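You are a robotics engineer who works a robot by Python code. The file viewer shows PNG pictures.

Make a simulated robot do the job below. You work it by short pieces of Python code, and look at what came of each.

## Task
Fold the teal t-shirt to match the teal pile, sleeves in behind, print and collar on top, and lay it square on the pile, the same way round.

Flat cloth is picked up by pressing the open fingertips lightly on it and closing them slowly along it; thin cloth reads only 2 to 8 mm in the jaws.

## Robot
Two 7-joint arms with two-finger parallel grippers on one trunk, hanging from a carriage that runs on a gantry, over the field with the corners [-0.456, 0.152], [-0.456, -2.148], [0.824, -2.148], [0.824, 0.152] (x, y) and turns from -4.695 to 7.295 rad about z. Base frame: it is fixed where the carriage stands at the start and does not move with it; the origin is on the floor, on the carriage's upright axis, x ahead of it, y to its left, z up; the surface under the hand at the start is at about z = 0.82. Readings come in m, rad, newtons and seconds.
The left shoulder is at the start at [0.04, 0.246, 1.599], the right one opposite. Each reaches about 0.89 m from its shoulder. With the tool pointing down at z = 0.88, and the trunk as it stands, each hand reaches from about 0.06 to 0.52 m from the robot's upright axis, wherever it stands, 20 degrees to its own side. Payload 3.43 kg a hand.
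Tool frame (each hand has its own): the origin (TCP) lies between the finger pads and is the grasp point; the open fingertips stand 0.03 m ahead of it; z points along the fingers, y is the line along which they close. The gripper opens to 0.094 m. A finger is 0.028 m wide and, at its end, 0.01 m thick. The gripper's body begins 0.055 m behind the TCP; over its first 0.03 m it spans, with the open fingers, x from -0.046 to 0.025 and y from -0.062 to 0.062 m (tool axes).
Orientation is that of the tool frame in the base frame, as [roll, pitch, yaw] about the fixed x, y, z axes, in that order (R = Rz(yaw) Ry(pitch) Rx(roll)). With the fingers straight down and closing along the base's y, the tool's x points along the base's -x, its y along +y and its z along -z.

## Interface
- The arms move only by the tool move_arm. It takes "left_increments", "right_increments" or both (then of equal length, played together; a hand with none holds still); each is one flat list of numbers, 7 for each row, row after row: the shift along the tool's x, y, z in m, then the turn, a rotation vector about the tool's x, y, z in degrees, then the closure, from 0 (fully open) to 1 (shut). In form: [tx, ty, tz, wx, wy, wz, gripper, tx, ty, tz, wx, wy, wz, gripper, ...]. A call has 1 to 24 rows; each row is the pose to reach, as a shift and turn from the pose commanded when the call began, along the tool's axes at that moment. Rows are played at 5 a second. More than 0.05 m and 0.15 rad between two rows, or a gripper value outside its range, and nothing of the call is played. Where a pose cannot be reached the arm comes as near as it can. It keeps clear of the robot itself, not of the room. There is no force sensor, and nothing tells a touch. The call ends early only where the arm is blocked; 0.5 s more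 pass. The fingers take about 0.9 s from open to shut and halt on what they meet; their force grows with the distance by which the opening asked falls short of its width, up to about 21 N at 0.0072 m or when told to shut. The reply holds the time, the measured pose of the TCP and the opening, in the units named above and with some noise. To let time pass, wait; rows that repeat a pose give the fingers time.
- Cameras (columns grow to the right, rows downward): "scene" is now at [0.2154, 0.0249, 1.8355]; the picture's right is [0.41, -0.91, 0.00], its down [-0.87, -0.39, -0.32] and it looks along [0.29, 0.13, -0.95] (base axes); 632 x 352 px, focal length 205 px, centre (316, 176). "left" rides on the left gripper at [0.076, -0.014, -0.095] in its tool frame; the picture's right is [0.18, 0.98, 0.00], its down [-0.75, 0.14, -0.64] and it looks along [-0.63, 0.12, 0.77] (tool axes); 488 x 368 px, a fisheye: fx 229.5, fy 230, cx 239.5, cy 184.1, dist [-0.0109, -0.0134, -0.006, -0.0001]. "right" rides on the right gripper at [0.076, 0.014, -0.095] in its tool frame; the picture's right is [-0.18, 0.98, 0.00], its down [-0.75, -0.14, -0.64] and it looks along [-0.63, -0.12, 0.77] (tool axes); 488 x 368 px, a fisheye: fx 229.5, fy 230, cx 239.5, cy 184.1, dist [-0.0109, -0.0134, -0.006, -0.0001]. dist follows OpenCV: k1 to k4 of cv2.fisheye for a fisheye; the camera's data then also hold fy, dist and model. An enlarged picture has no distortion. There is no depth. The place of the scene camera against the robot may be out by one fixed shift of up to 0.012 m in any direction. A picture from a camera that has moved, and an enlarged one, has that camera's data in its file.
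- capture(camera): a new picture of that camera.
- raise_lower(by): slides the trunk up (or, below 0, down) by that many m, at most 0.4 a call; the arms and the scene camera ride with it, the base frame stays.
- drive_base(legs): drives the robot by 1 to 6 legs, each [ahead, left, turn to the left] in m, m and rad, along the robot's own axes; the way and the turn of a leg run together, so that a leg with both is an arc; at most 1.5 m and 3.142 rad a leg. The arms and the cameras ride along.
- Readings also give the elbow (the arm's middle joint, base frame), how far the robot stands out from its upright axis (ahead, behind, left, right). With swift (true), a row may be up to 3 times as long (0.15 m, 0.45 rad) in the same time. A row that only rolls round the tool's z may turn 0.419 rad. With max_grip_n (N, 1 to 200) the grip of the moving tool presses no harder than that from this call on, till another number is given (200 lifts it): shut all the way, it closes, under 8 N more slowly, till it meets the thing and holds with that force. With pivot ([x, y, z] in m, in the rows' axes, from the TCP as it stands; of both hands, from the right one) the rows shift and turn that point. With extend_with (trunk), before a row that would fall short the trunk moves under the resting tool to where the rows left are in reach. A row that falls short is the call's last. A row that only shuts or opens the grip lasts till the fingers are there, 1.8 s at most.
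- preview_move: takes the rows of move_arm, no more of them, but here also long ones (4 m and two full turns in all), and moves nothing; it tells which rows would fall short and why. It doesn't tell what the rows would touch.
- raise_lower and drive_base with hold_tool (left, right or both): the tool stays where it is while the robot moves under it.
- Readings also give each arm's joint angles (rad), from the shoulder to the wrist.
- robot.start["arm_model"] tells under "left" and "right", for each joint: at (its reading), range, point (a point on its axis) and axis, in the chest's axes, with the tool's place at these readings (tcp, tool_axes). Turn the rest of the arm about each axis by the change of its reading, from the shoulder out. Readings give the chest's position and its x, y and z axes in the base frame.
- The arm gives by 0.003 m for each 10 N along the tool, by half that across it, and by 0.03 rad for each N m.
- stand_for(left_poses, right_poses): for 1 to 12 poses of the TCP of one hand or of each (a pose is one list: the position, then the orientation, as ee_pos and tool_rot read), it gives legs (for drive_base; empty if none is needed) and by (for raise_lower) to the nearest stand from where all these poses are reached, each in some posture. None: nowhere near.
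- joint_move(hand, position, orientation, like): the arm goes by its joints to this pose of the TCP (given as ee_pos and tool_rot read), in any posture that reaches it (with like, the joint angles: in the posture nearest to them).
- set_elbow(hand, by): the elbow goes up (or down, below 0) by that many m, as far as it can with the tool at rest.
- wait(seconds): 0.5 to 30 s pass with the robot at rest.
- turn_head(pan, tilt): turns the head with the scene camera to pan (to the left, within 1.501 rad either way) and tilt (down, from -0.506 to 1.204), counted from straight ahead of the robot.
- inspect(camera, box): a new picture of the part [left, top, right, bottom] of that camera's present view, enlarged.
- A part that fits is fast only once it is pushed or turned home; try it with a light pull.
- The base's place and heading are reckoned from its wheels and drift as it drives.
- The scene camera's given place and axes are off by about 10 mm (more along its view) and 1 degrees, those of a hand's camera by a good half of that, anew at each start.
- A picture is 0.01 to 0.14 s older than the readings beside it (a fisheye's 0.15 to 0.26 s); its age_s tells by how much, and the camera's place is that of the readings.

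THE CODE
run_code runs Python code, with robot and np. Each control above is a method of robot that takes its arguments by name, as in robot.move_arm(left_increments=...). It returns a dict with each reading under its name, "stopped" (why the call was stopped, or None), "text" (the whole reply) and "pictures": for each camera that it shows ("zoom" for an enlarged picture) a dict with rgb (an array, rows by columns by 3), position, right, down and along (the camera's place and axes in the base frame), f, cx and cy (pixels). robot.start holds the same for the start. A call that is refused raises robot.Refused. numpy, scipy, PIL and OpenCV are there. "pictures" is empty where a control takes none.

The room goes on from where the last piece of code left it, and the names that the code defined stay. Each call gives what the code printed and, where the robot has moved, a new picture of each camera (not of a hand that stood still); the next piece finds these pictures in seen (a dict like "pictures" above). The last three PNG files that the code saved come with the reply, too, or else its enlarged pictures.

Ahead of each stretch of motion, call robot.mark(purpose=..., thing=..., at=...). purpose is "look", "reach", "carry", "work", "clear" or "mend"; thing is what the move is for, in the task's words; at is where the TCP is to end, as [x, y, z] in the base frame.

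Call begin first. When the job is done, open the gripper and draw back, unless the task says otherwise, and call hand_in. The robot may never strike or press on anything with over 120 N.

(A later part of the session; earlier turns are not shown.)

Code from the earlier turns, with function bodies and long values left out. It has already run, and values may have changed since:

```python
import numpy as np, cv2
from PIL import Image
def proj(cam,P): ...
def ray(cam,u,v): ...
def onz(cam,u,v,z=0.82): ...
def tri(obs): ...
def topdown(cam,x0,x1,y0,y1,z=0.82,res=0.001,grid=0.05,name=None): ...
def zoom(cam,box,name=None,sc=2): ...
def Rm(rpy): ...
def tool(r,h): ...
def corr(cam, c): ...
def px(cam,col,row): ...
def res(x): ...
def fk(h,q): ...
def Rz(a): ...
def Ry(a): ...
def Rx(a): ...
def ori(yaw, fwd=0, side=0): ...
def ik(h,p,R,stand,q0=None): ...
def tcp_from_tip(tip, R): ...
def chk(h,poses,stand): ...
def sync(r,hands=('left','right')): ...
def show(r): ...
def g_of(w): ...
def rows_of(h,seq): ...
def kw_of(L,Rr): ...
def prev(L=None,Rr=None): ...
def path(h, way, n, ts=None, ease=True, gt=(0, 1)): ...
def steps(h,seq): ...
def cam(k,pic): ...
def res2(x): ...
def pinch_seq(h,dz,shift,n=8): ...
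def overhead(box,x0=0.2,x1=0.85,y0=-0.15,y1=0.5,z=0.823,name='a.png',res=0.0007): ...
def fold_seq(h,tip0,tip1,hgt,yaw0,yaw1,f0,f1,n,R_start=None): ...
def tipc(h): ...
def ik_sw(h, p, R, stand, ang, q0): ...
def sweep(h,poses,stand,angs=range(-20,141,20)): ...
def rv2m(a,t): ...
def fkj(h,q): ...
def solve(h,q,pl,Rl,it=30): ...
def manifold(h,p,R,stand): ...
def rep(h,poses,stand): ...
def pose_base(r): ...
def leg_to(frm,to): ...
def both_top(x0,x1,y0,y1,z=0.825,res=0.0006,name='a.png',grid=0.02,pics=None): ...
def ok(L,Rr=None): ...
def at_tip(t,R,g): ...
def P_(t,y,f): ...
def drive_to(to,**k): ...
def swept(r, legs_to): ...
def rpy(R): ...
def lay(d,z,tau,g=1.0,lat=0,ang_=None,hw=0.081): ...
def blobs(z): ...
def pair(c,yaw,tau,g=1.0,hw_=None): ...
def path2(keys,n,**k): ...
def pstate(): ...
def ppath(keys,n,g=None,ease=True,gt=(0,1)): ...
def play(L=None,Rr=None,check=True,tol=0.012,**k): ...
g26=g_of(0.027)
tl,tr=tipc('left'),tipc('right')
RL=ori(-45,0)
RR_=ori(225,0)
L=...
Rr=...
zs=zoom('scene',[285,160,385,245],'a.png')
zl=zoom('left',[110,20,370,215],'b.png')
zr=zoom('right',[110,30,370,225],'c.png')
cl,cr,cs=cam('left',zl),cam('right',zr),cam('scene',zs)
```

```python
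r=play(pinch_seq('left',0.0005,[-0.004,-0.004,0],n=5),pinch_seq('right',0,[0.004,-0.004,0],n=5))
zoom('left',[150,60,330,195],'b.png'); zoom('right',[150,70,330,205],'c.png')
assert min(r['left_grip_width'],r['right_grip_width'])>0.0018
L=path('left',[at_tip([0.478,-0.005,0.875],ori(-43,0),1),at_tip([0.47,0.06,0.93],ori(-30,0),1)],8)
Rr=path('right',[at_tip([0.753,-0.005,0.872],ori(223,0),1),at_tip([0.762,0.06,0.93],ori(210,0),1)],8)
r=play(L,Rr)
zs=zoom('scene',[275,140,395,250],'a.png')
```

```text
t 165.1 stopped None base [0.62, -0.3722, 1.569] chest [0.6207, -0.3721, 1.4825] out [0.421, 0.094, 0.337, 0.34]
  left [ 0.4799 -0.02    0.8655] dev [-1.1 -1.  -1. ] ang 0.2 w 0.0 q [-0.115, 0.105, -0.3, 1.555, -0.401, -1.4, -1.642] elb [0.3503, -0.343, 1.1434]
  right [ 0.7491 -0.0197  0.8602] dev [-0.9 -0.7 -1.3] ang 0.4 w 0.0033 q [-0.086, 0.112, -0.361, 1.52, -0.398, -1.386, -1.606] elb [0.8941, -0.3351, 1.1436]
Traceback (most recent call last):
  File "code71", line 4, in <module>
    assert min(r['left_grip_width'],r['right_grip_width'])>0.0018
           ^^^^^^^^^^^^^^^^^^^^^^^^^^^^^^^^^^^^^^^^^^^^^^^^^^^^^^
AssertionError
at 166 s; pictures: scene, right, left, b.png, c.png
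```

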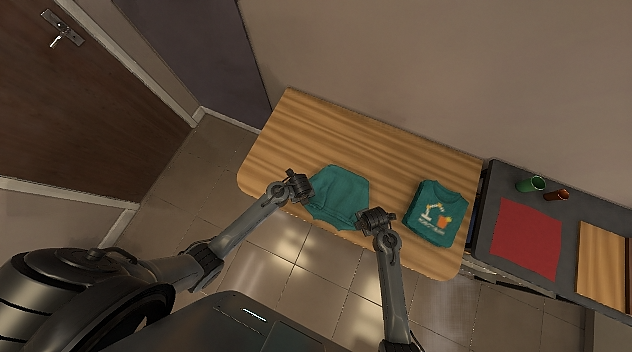

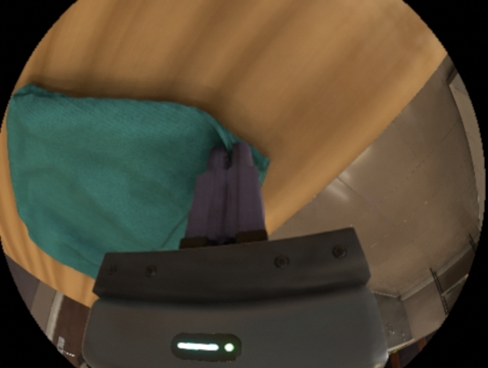

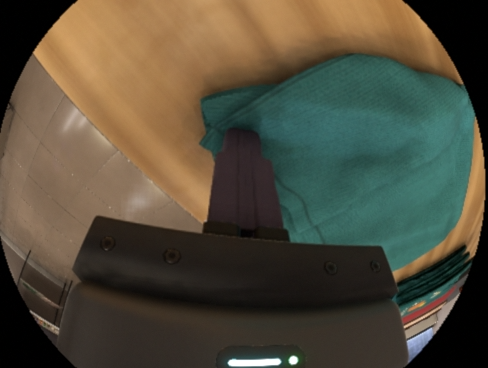

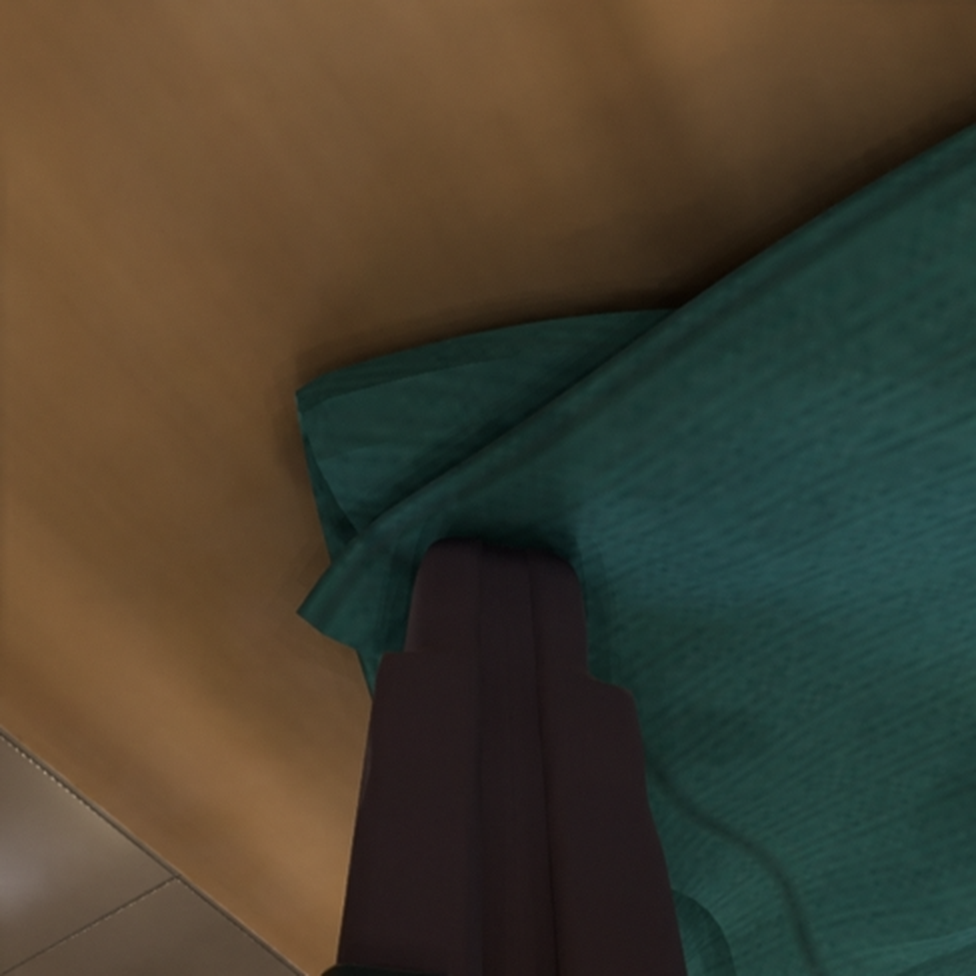

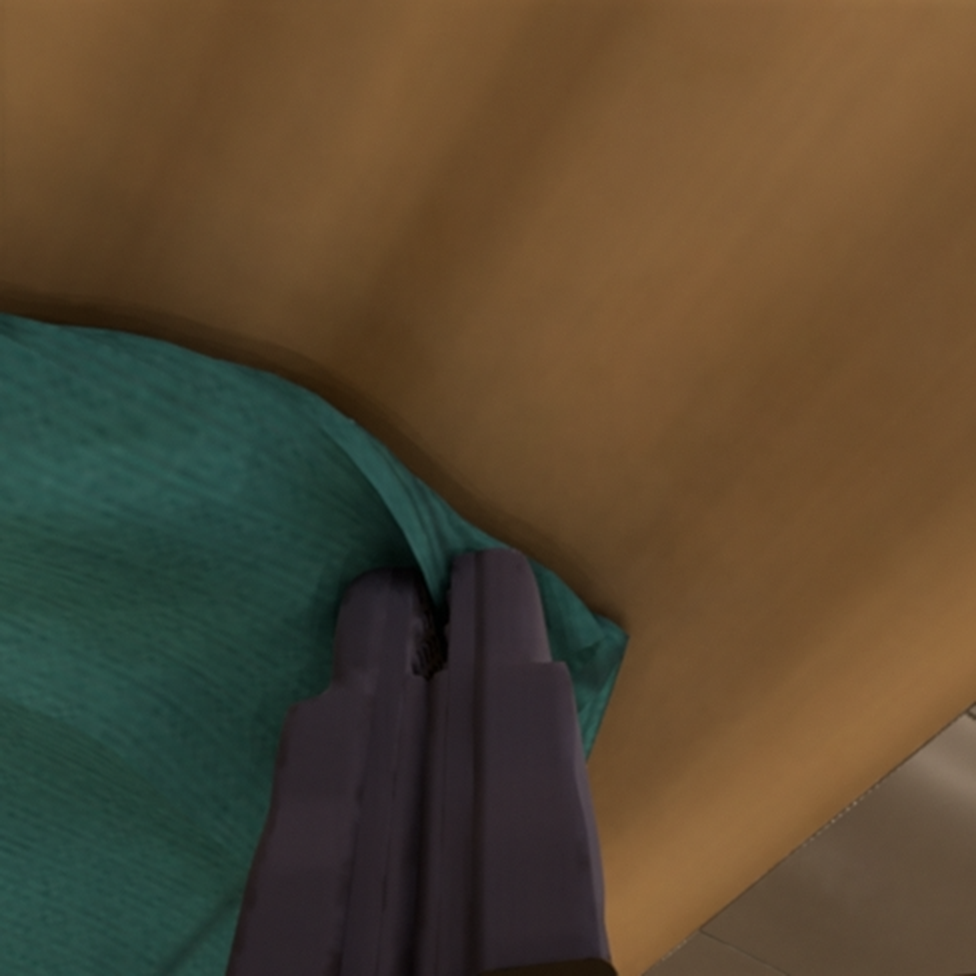

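```python
g33=g_of(0.032)
seq=[at_tip([0.482,-0.018,0.846],RL,1),at_tip([0.485,-0.015,0.85],RL,g33),at_tip([0.486,-0.014,0.85],RL,g33),at_tip([0.487,-0.013,0.849],RL,g33),at_tip([0.4875,-0.0125,0.847],RL,g33),at_tip([0.4875,-0.0125,0.838],RL,g33),at_tip([0.4875,-0.0125,0.8305],RL,g33)]
r=play(seq,None)
r=play(pinch_seq('left',0,[-0.005,-0.005,0],n=5),None)
zoom('left',[150,60,330,195],'b.png')
```

```text
t 167.9 stopped None base [0.6201, -0.3722, 1.569] chest [0.6207, -0.3722, 1.4825] out [0.425, 0.094, 0.337, 0.34]
  left [ 0.4875 -0.0134  0.8589] dev [ 0.  -0.9 -1.6] ang 0.3 w 0.0323 q [-0.084, 0.103, -0.325, 1.51, -0.394, -1.382, -1.628] elb [0.3497, -0.3296, 1.1449]
  right [ 0.7492 -0.0197  0.8602] dev [-0.8 -0.7 -1.3] ang 0.4 w 0.0033 q [-0.086, 0.112, -0.361, 1.52, -0.398, -1.386, -1.606] elb [0.8941, -0.3351, 1.1436]
t 170.3 stopped None base [0.62, -0.3722, 1.569] chest [0.6208, -0.3721, 1.4825] out [0.421, 0.094, 0.34, 0.34]
  left [ 0.482  -0.0176  0.8597] dev [-0.5 -0.1 -0.8] ang 0.3 w 0.0016 q [-0.101, 0.11, -0.318, 1.525, -0.4, -1.377, -1.628] elb [0.3472, -0.3373, 1.1446]
  right [ 0.7492 -0.0196  0.8602] dev [-0.8 -0.6 -1.3] ang 0.4 w 0.0033 q [-0.086, 0.112, -0.361, 1.52, -0.398, -1.386, -1.606] elb [0.8941, -0.3351, 1.1436]
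at 170 s; pictures: scene, left, b.png
```

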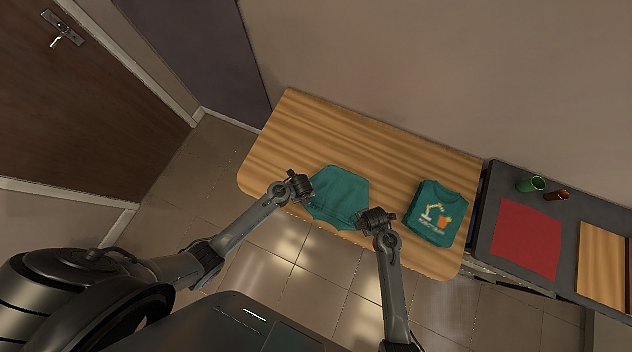

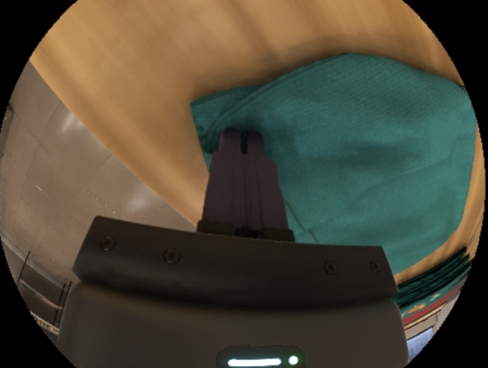

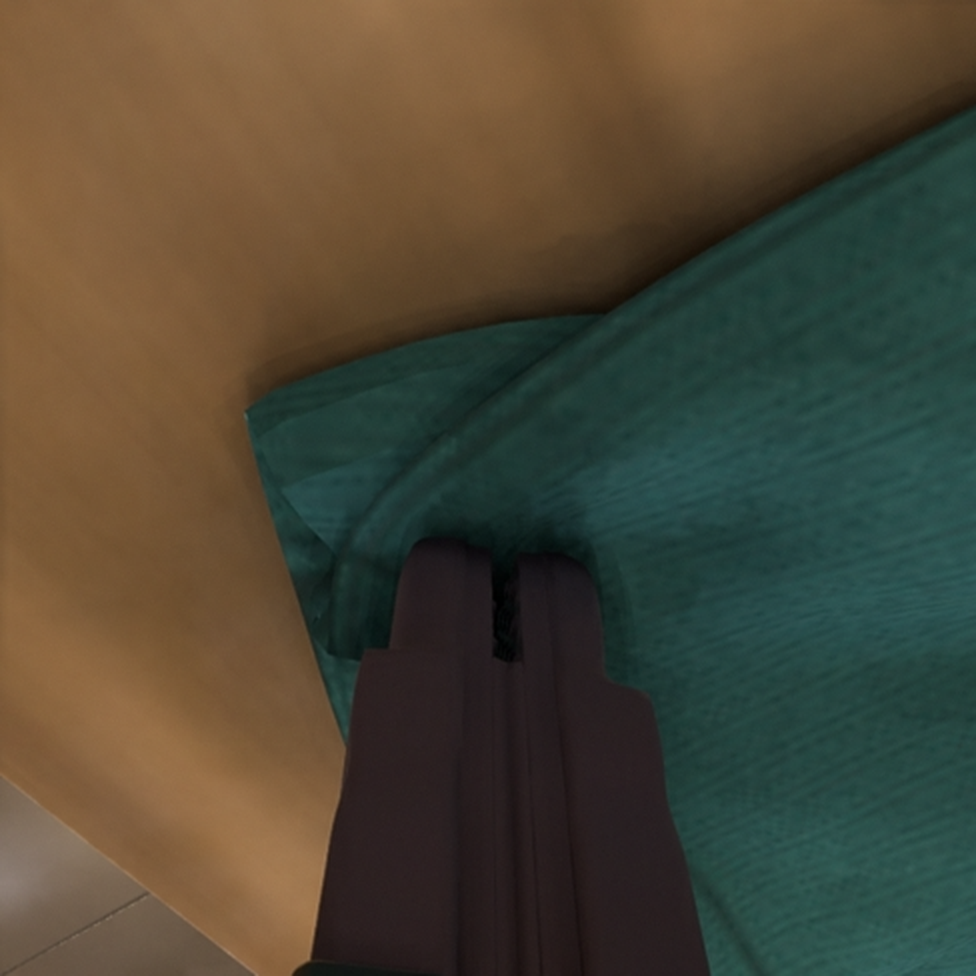

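```python
L=path('left',[at_tip([0.48,-0.004,0.875],ori(-43,0),1)],4); Rr=path('right',[at_tip([0.751,-0.004,0.872],ori(223,0),1)],4)
r=play(L,Rr)
zoom('left',[130,40,350,205],'b.png'); zoom('right',[130,50,350,215],'c.png'); zs=zoom('scene',[275,140,395,250],'a.png')
```

```text
t 171.6 stopped None base [0.62, -0.3722, 1.569] chest [0.6207, -0.3722, 1.4825] out [0.434, 0.094, 0.316, 0.317]
  left [ 0.4797 -0.0051  0.9043] dev [-0.3 -1.1 -0.7] ang 0.1 w 0.0016 q [-0.11, 0.051, -0.234, 1.641, -0.445, -1.517, -1.634] elb [0.3657, -0.337, 1.143]
  right [ 0.749  -0.0046  0.9006] dev [-2.  -0.6 -1.4] ang 0.5 w 0.0033 q [-0.087, 0.054, -0.281, 1.611, -0.438, -1.51, -1.614] elb [0.8785, -0.3327, 1.1438]
at 172 s; pictures: scene, right, left, b.png, c.png, a.png
```

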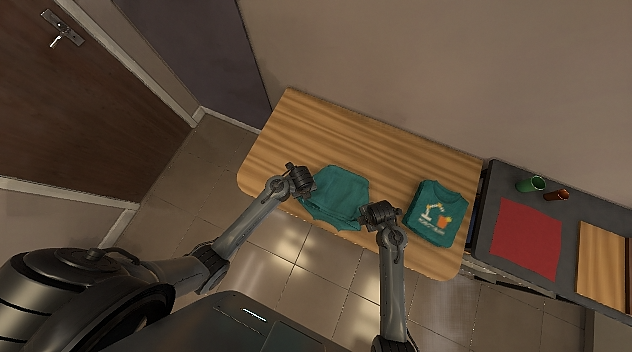

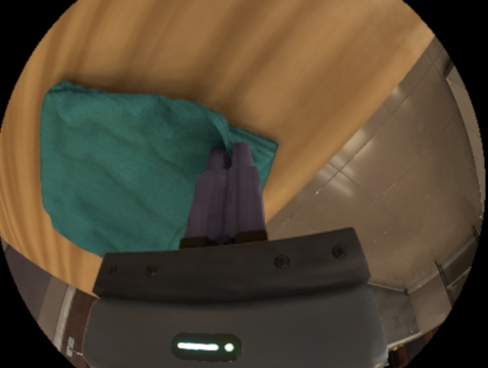

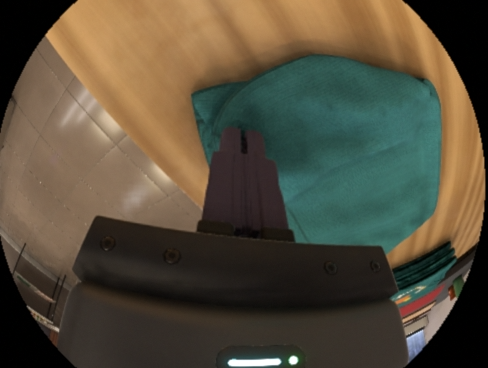

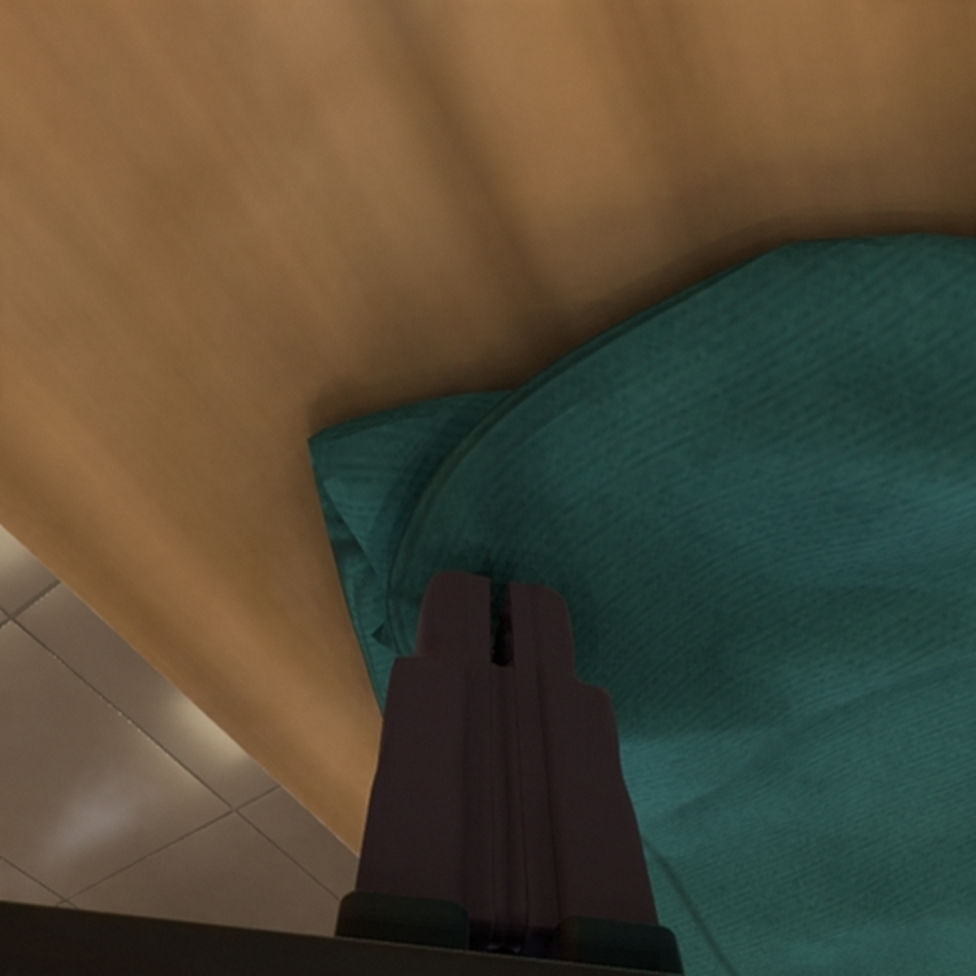

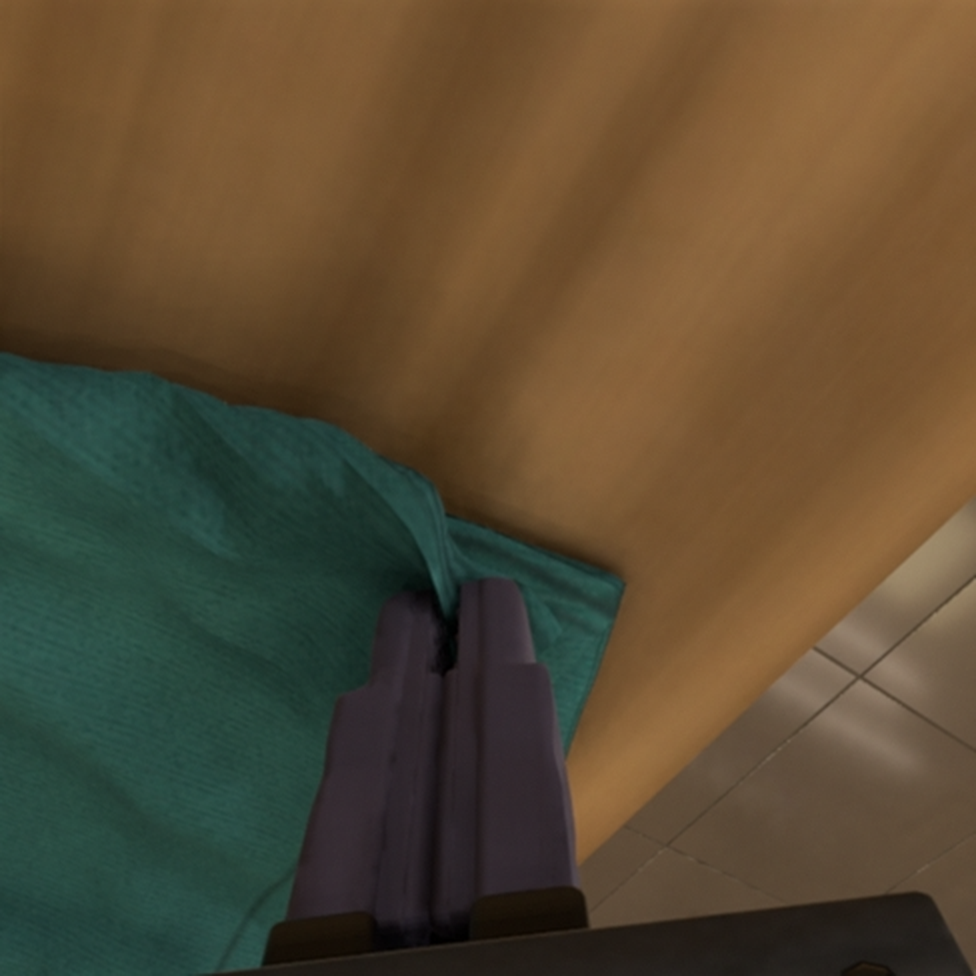

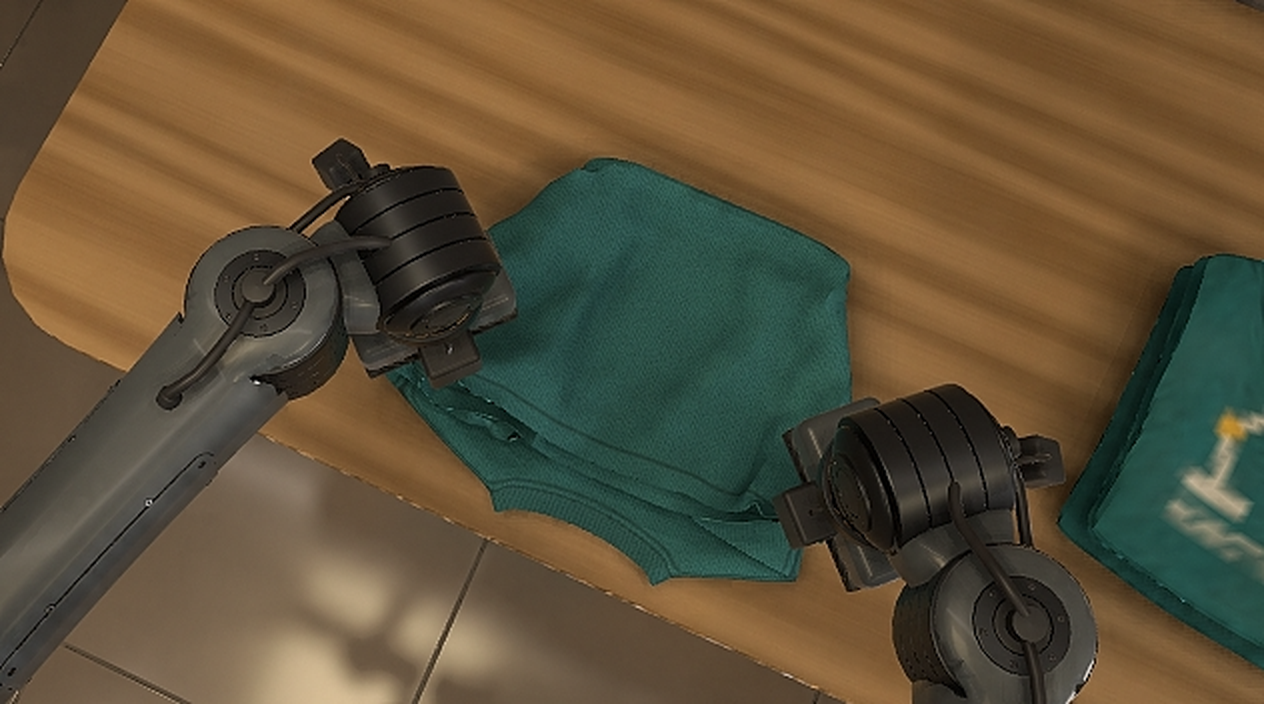

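```python
L=path('left',[at_tip([0.468,0.04,0.93],ori(-25,0),1),at_tip([0.464,0.09,0.955],ori(-5,0),1)],8)
Rr=path('right',[at_tip([0.762,0.04,0.93],ori(205,0),1),at_tip([0.766,0.09,0.955],ori(185,0),1)],8)
robot.mark(purpose='mend',thing='open the hem half of the teal t-shirt flat',at=[0.465,0.36,0.875])
r=play(L,Rr)
r=drive_to([0.62,-0.185,89.8])
print(tipc('left'),tipc('right'))
L=path('left',[at_tip([0.465,0.325,0.905],ori(15,0),1),at_tip([0.465,0.35,0.855],ori(35,0),1)],8)
Rr=path('right',[at_tip([0.765,0.325,0.905],ori(165,0),1),at_tip([0.765,0.35,0.855],ori(145,0),1)],8)
r=play(L,Rr)
zc=overhead([240,130,400,310],x0=0.38,x1=0.86,y0=-0.15,y1=0.5,res=0.0006,z=0.827)
both_top(0.40,0.84,0.1,0.5,z=0.825,res=0.0008,name='b.png')
```

```text
t 173.7 stopped None base [0.62, -0.3722, 1.569] chest [0.6207, -0.3723, 1.4825] out [0.515, 0.094, 0.306, 0.306]
  left [0.463  0.0883 0.9844] dev [-1.  -1.7 -0.6] ang 0.3 w 0.0016 q [0.105, -0.049, -0.138, 1.613, -0.204, -1.731, -1.309] elb [0.3965, -0.2631, 1.1515]
  right [0.7641 0.0911 0.9843] dev [-1.9  1.1 -0.7] ang 0.3 w 0.0033 q [0.127, -0.054, -0.18, 1.585, -0.194, -1.723, -1.288] elb [0.8436, -0.259, 1.1491]
t 175.5 stopped None base [0.6212, -0.1889, 1.566] chest [0.6205, -0.1872, 1.484] out [0.515, 0.094, 0.306, 0.306]
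  left [0.464  0.2737 0.9835] dev [0. 0. 0.] ang 0.0 w 0.0016 q [0.105, -0.049, -0.138, 1.614, -0.204, -1.73, -1.311] elb [0.3958, -0.0806, 1.1509]
  right [0.7648 0.2763 0.984 ] dev [0. 0. 0.] ang 0.0 w 0.0033 q [0.126, -0.054, -0.18, 1.585, -0.194, -1.721, -1.29] elb [0.8452, -0.0753, 1.1506]
[ 0.6205 -0.1872 89.7479  1.484 ]
[0.464  0.2736 0.9535] [0.7647 0.2763 0.954 ]
t 178.4 stopped None base [0.6192, -0.1908, 1.566] chest [0.6205, -0.1868, 1.484] out [0.592, 0.094, 0.308, 0.309]
  left [0.4641 0.3488 0.8851] dev [-0.9 -1.2  0.1] ang 0.3 w 0.0016 q [0.379, -0.087, -0.143, 0.972, 0.106, -1.361, -0.892] elb [0.4107, 0.0096, 1.1797]
  right [0.7659 0.351  0.8846] dev [ 0.9  1.  -0.4] ang 0.1 w 0.0035 q [0.398, -0.103, -0.182, 0.941, 0.115, -1.347, -0.873] elb [0.829, 0.0131, 1.1841]
at 179 s; pictures: scene, right, left, a.png, b.png
```

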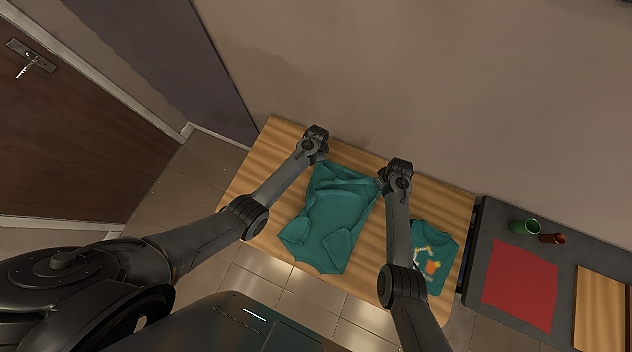

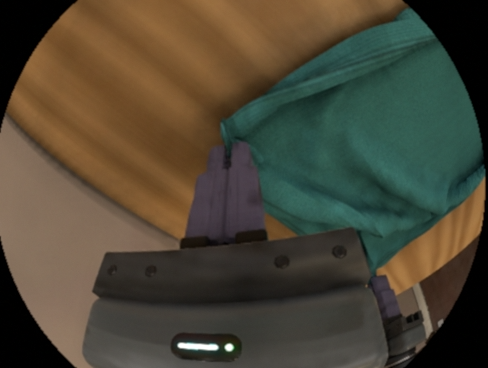

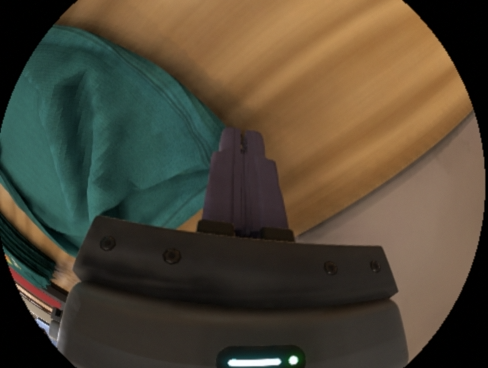

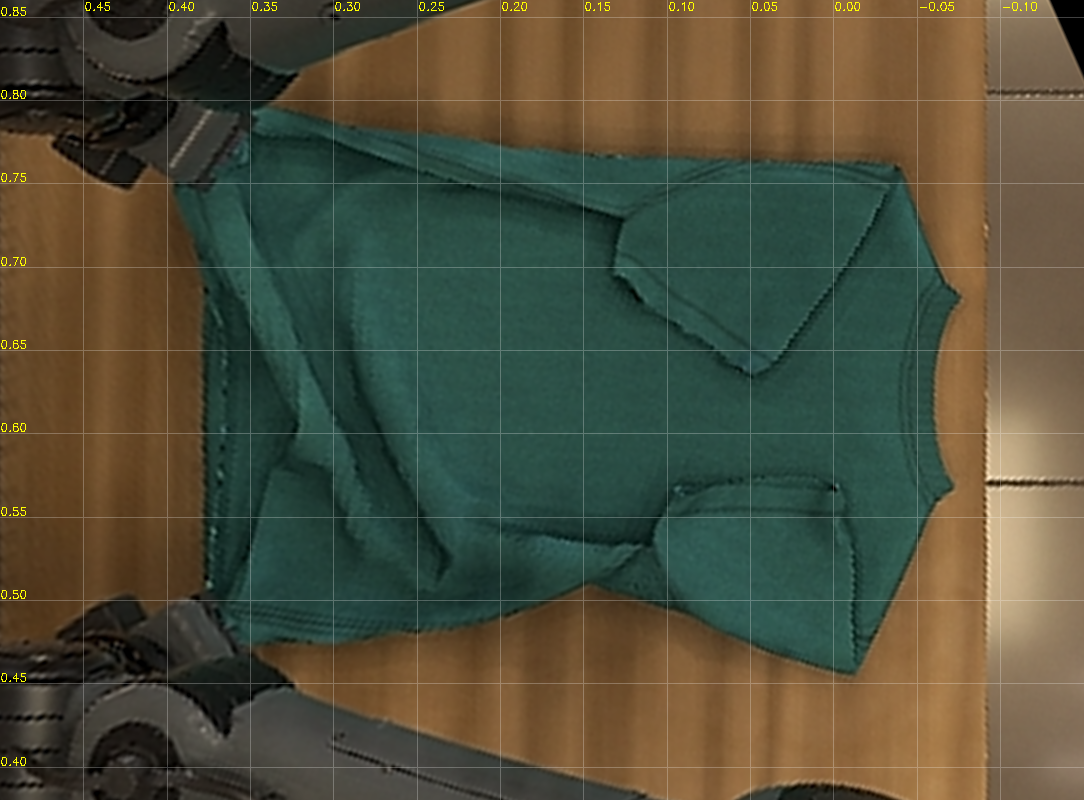

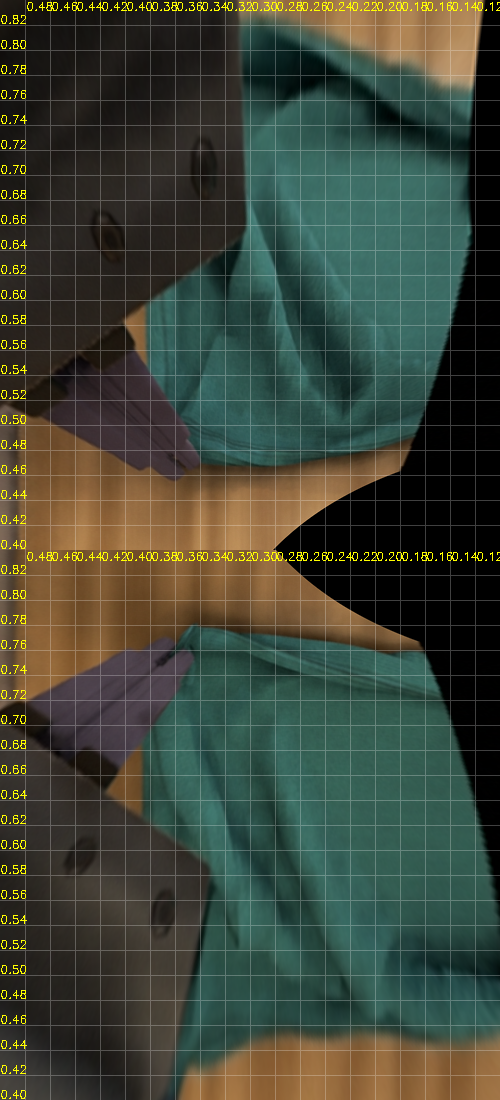

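```python
zoom('scene',[290,150,395,225],'a.png'); zoom('left',[20,10,300,260],'b.png'); zoom('right',[190,10,470,260],'c.png')
```

```text
at 179 s; pictures: a.png, b.png, c.png
```

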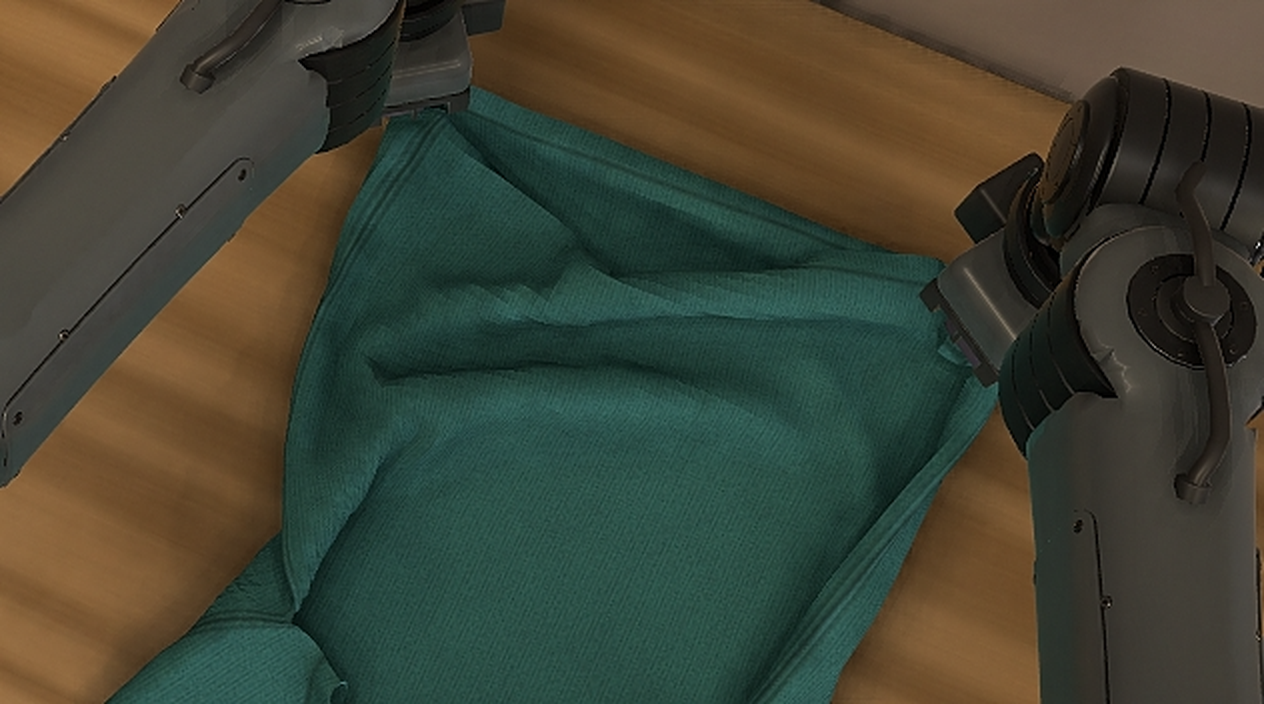

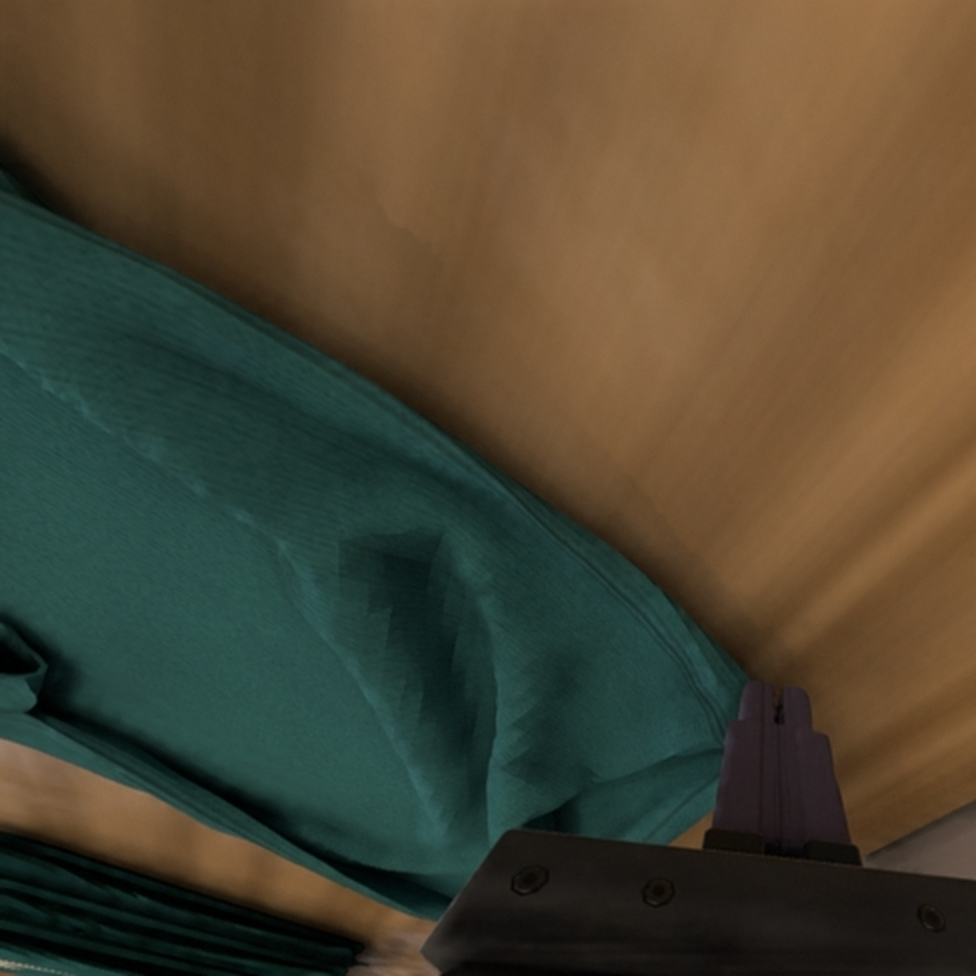

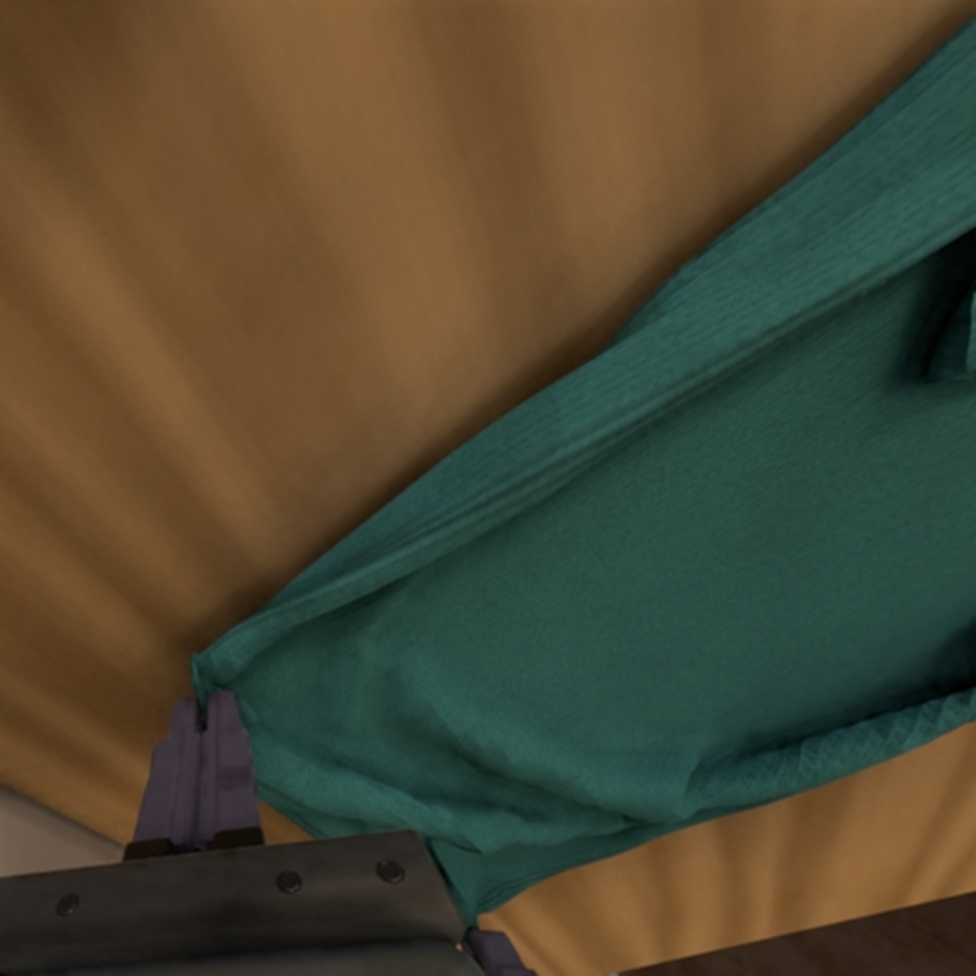

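```python
zc=overhead([240,130,400,310],x0=0.35,x1=0.9,y0=-0.15,y1=0.45,z=0.823,name='a.png',res=0.0007)
ims=[robot.capture(camera=h)['pictures'][h]['rgb'] for h in ('left','right')]
Image.fromarray(np.hstack(ims)).resize((1952,736),Image.LANCZOS).save('b.png')
sc=robot.capture(camera='scene')['pictures']['scene']
Image.fromarray(sc['rgb']).resize((1264,704),Image.LANCZOS).save('c.png')
```

```text
at 179 s; pictures: a.png, b.png, c.png
```

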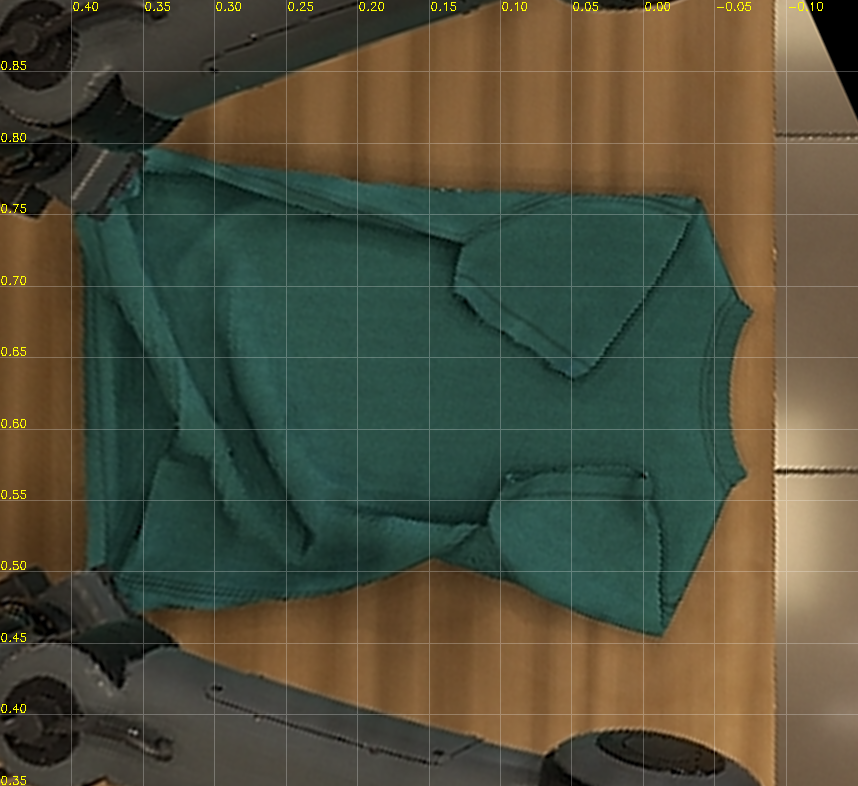

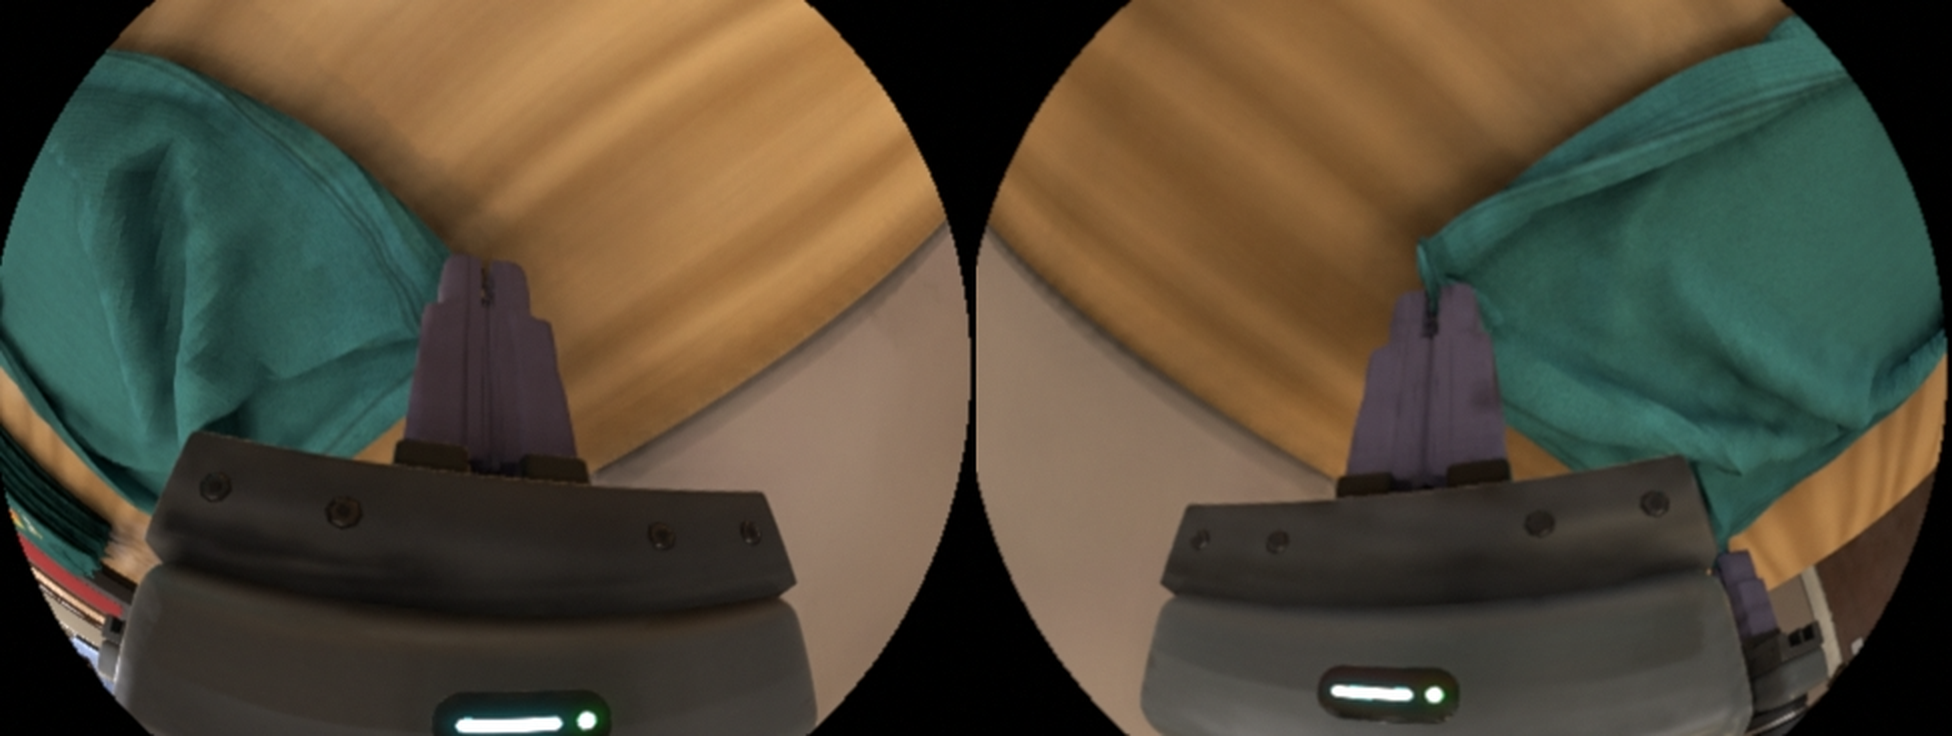

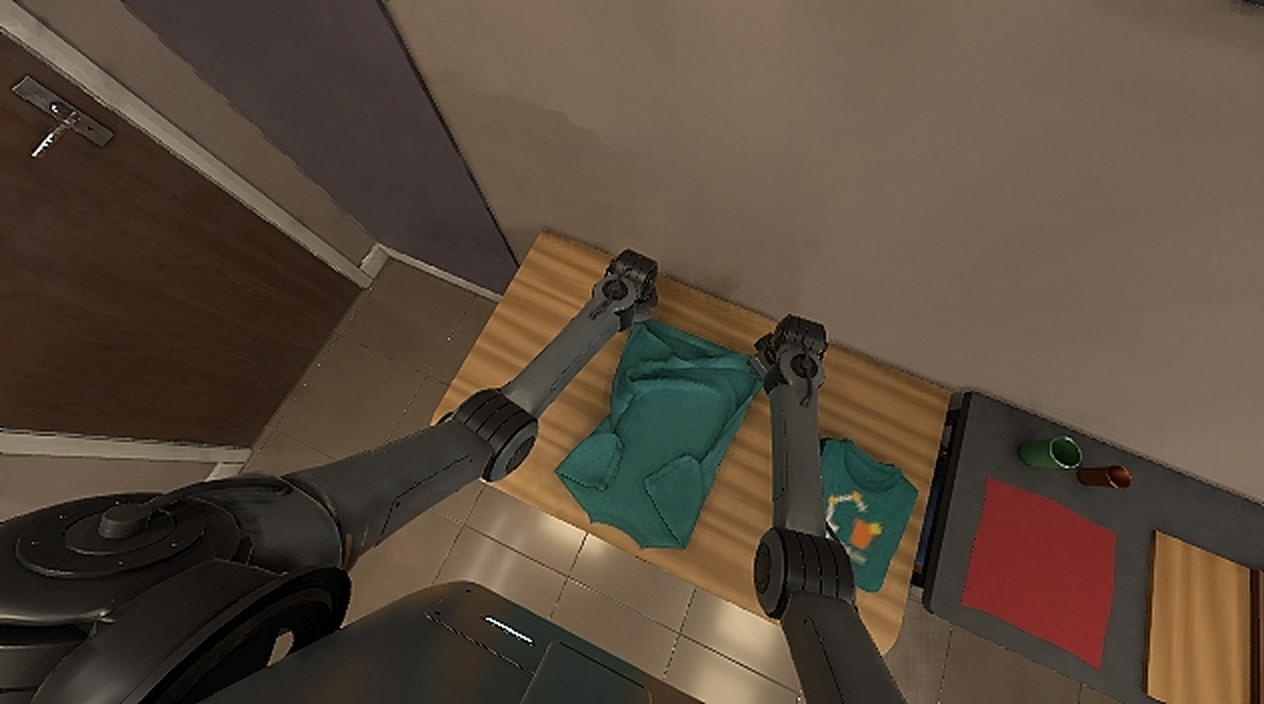

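```python
zoom('left',[0,0,280,260],'a.png'); zoom('right',[208,0,488,260],'b.png'); zoom('scene',[290,140,400,220],'c.png')
```

```text
at 179 s; pictures: a.png, b.png, c.png
```

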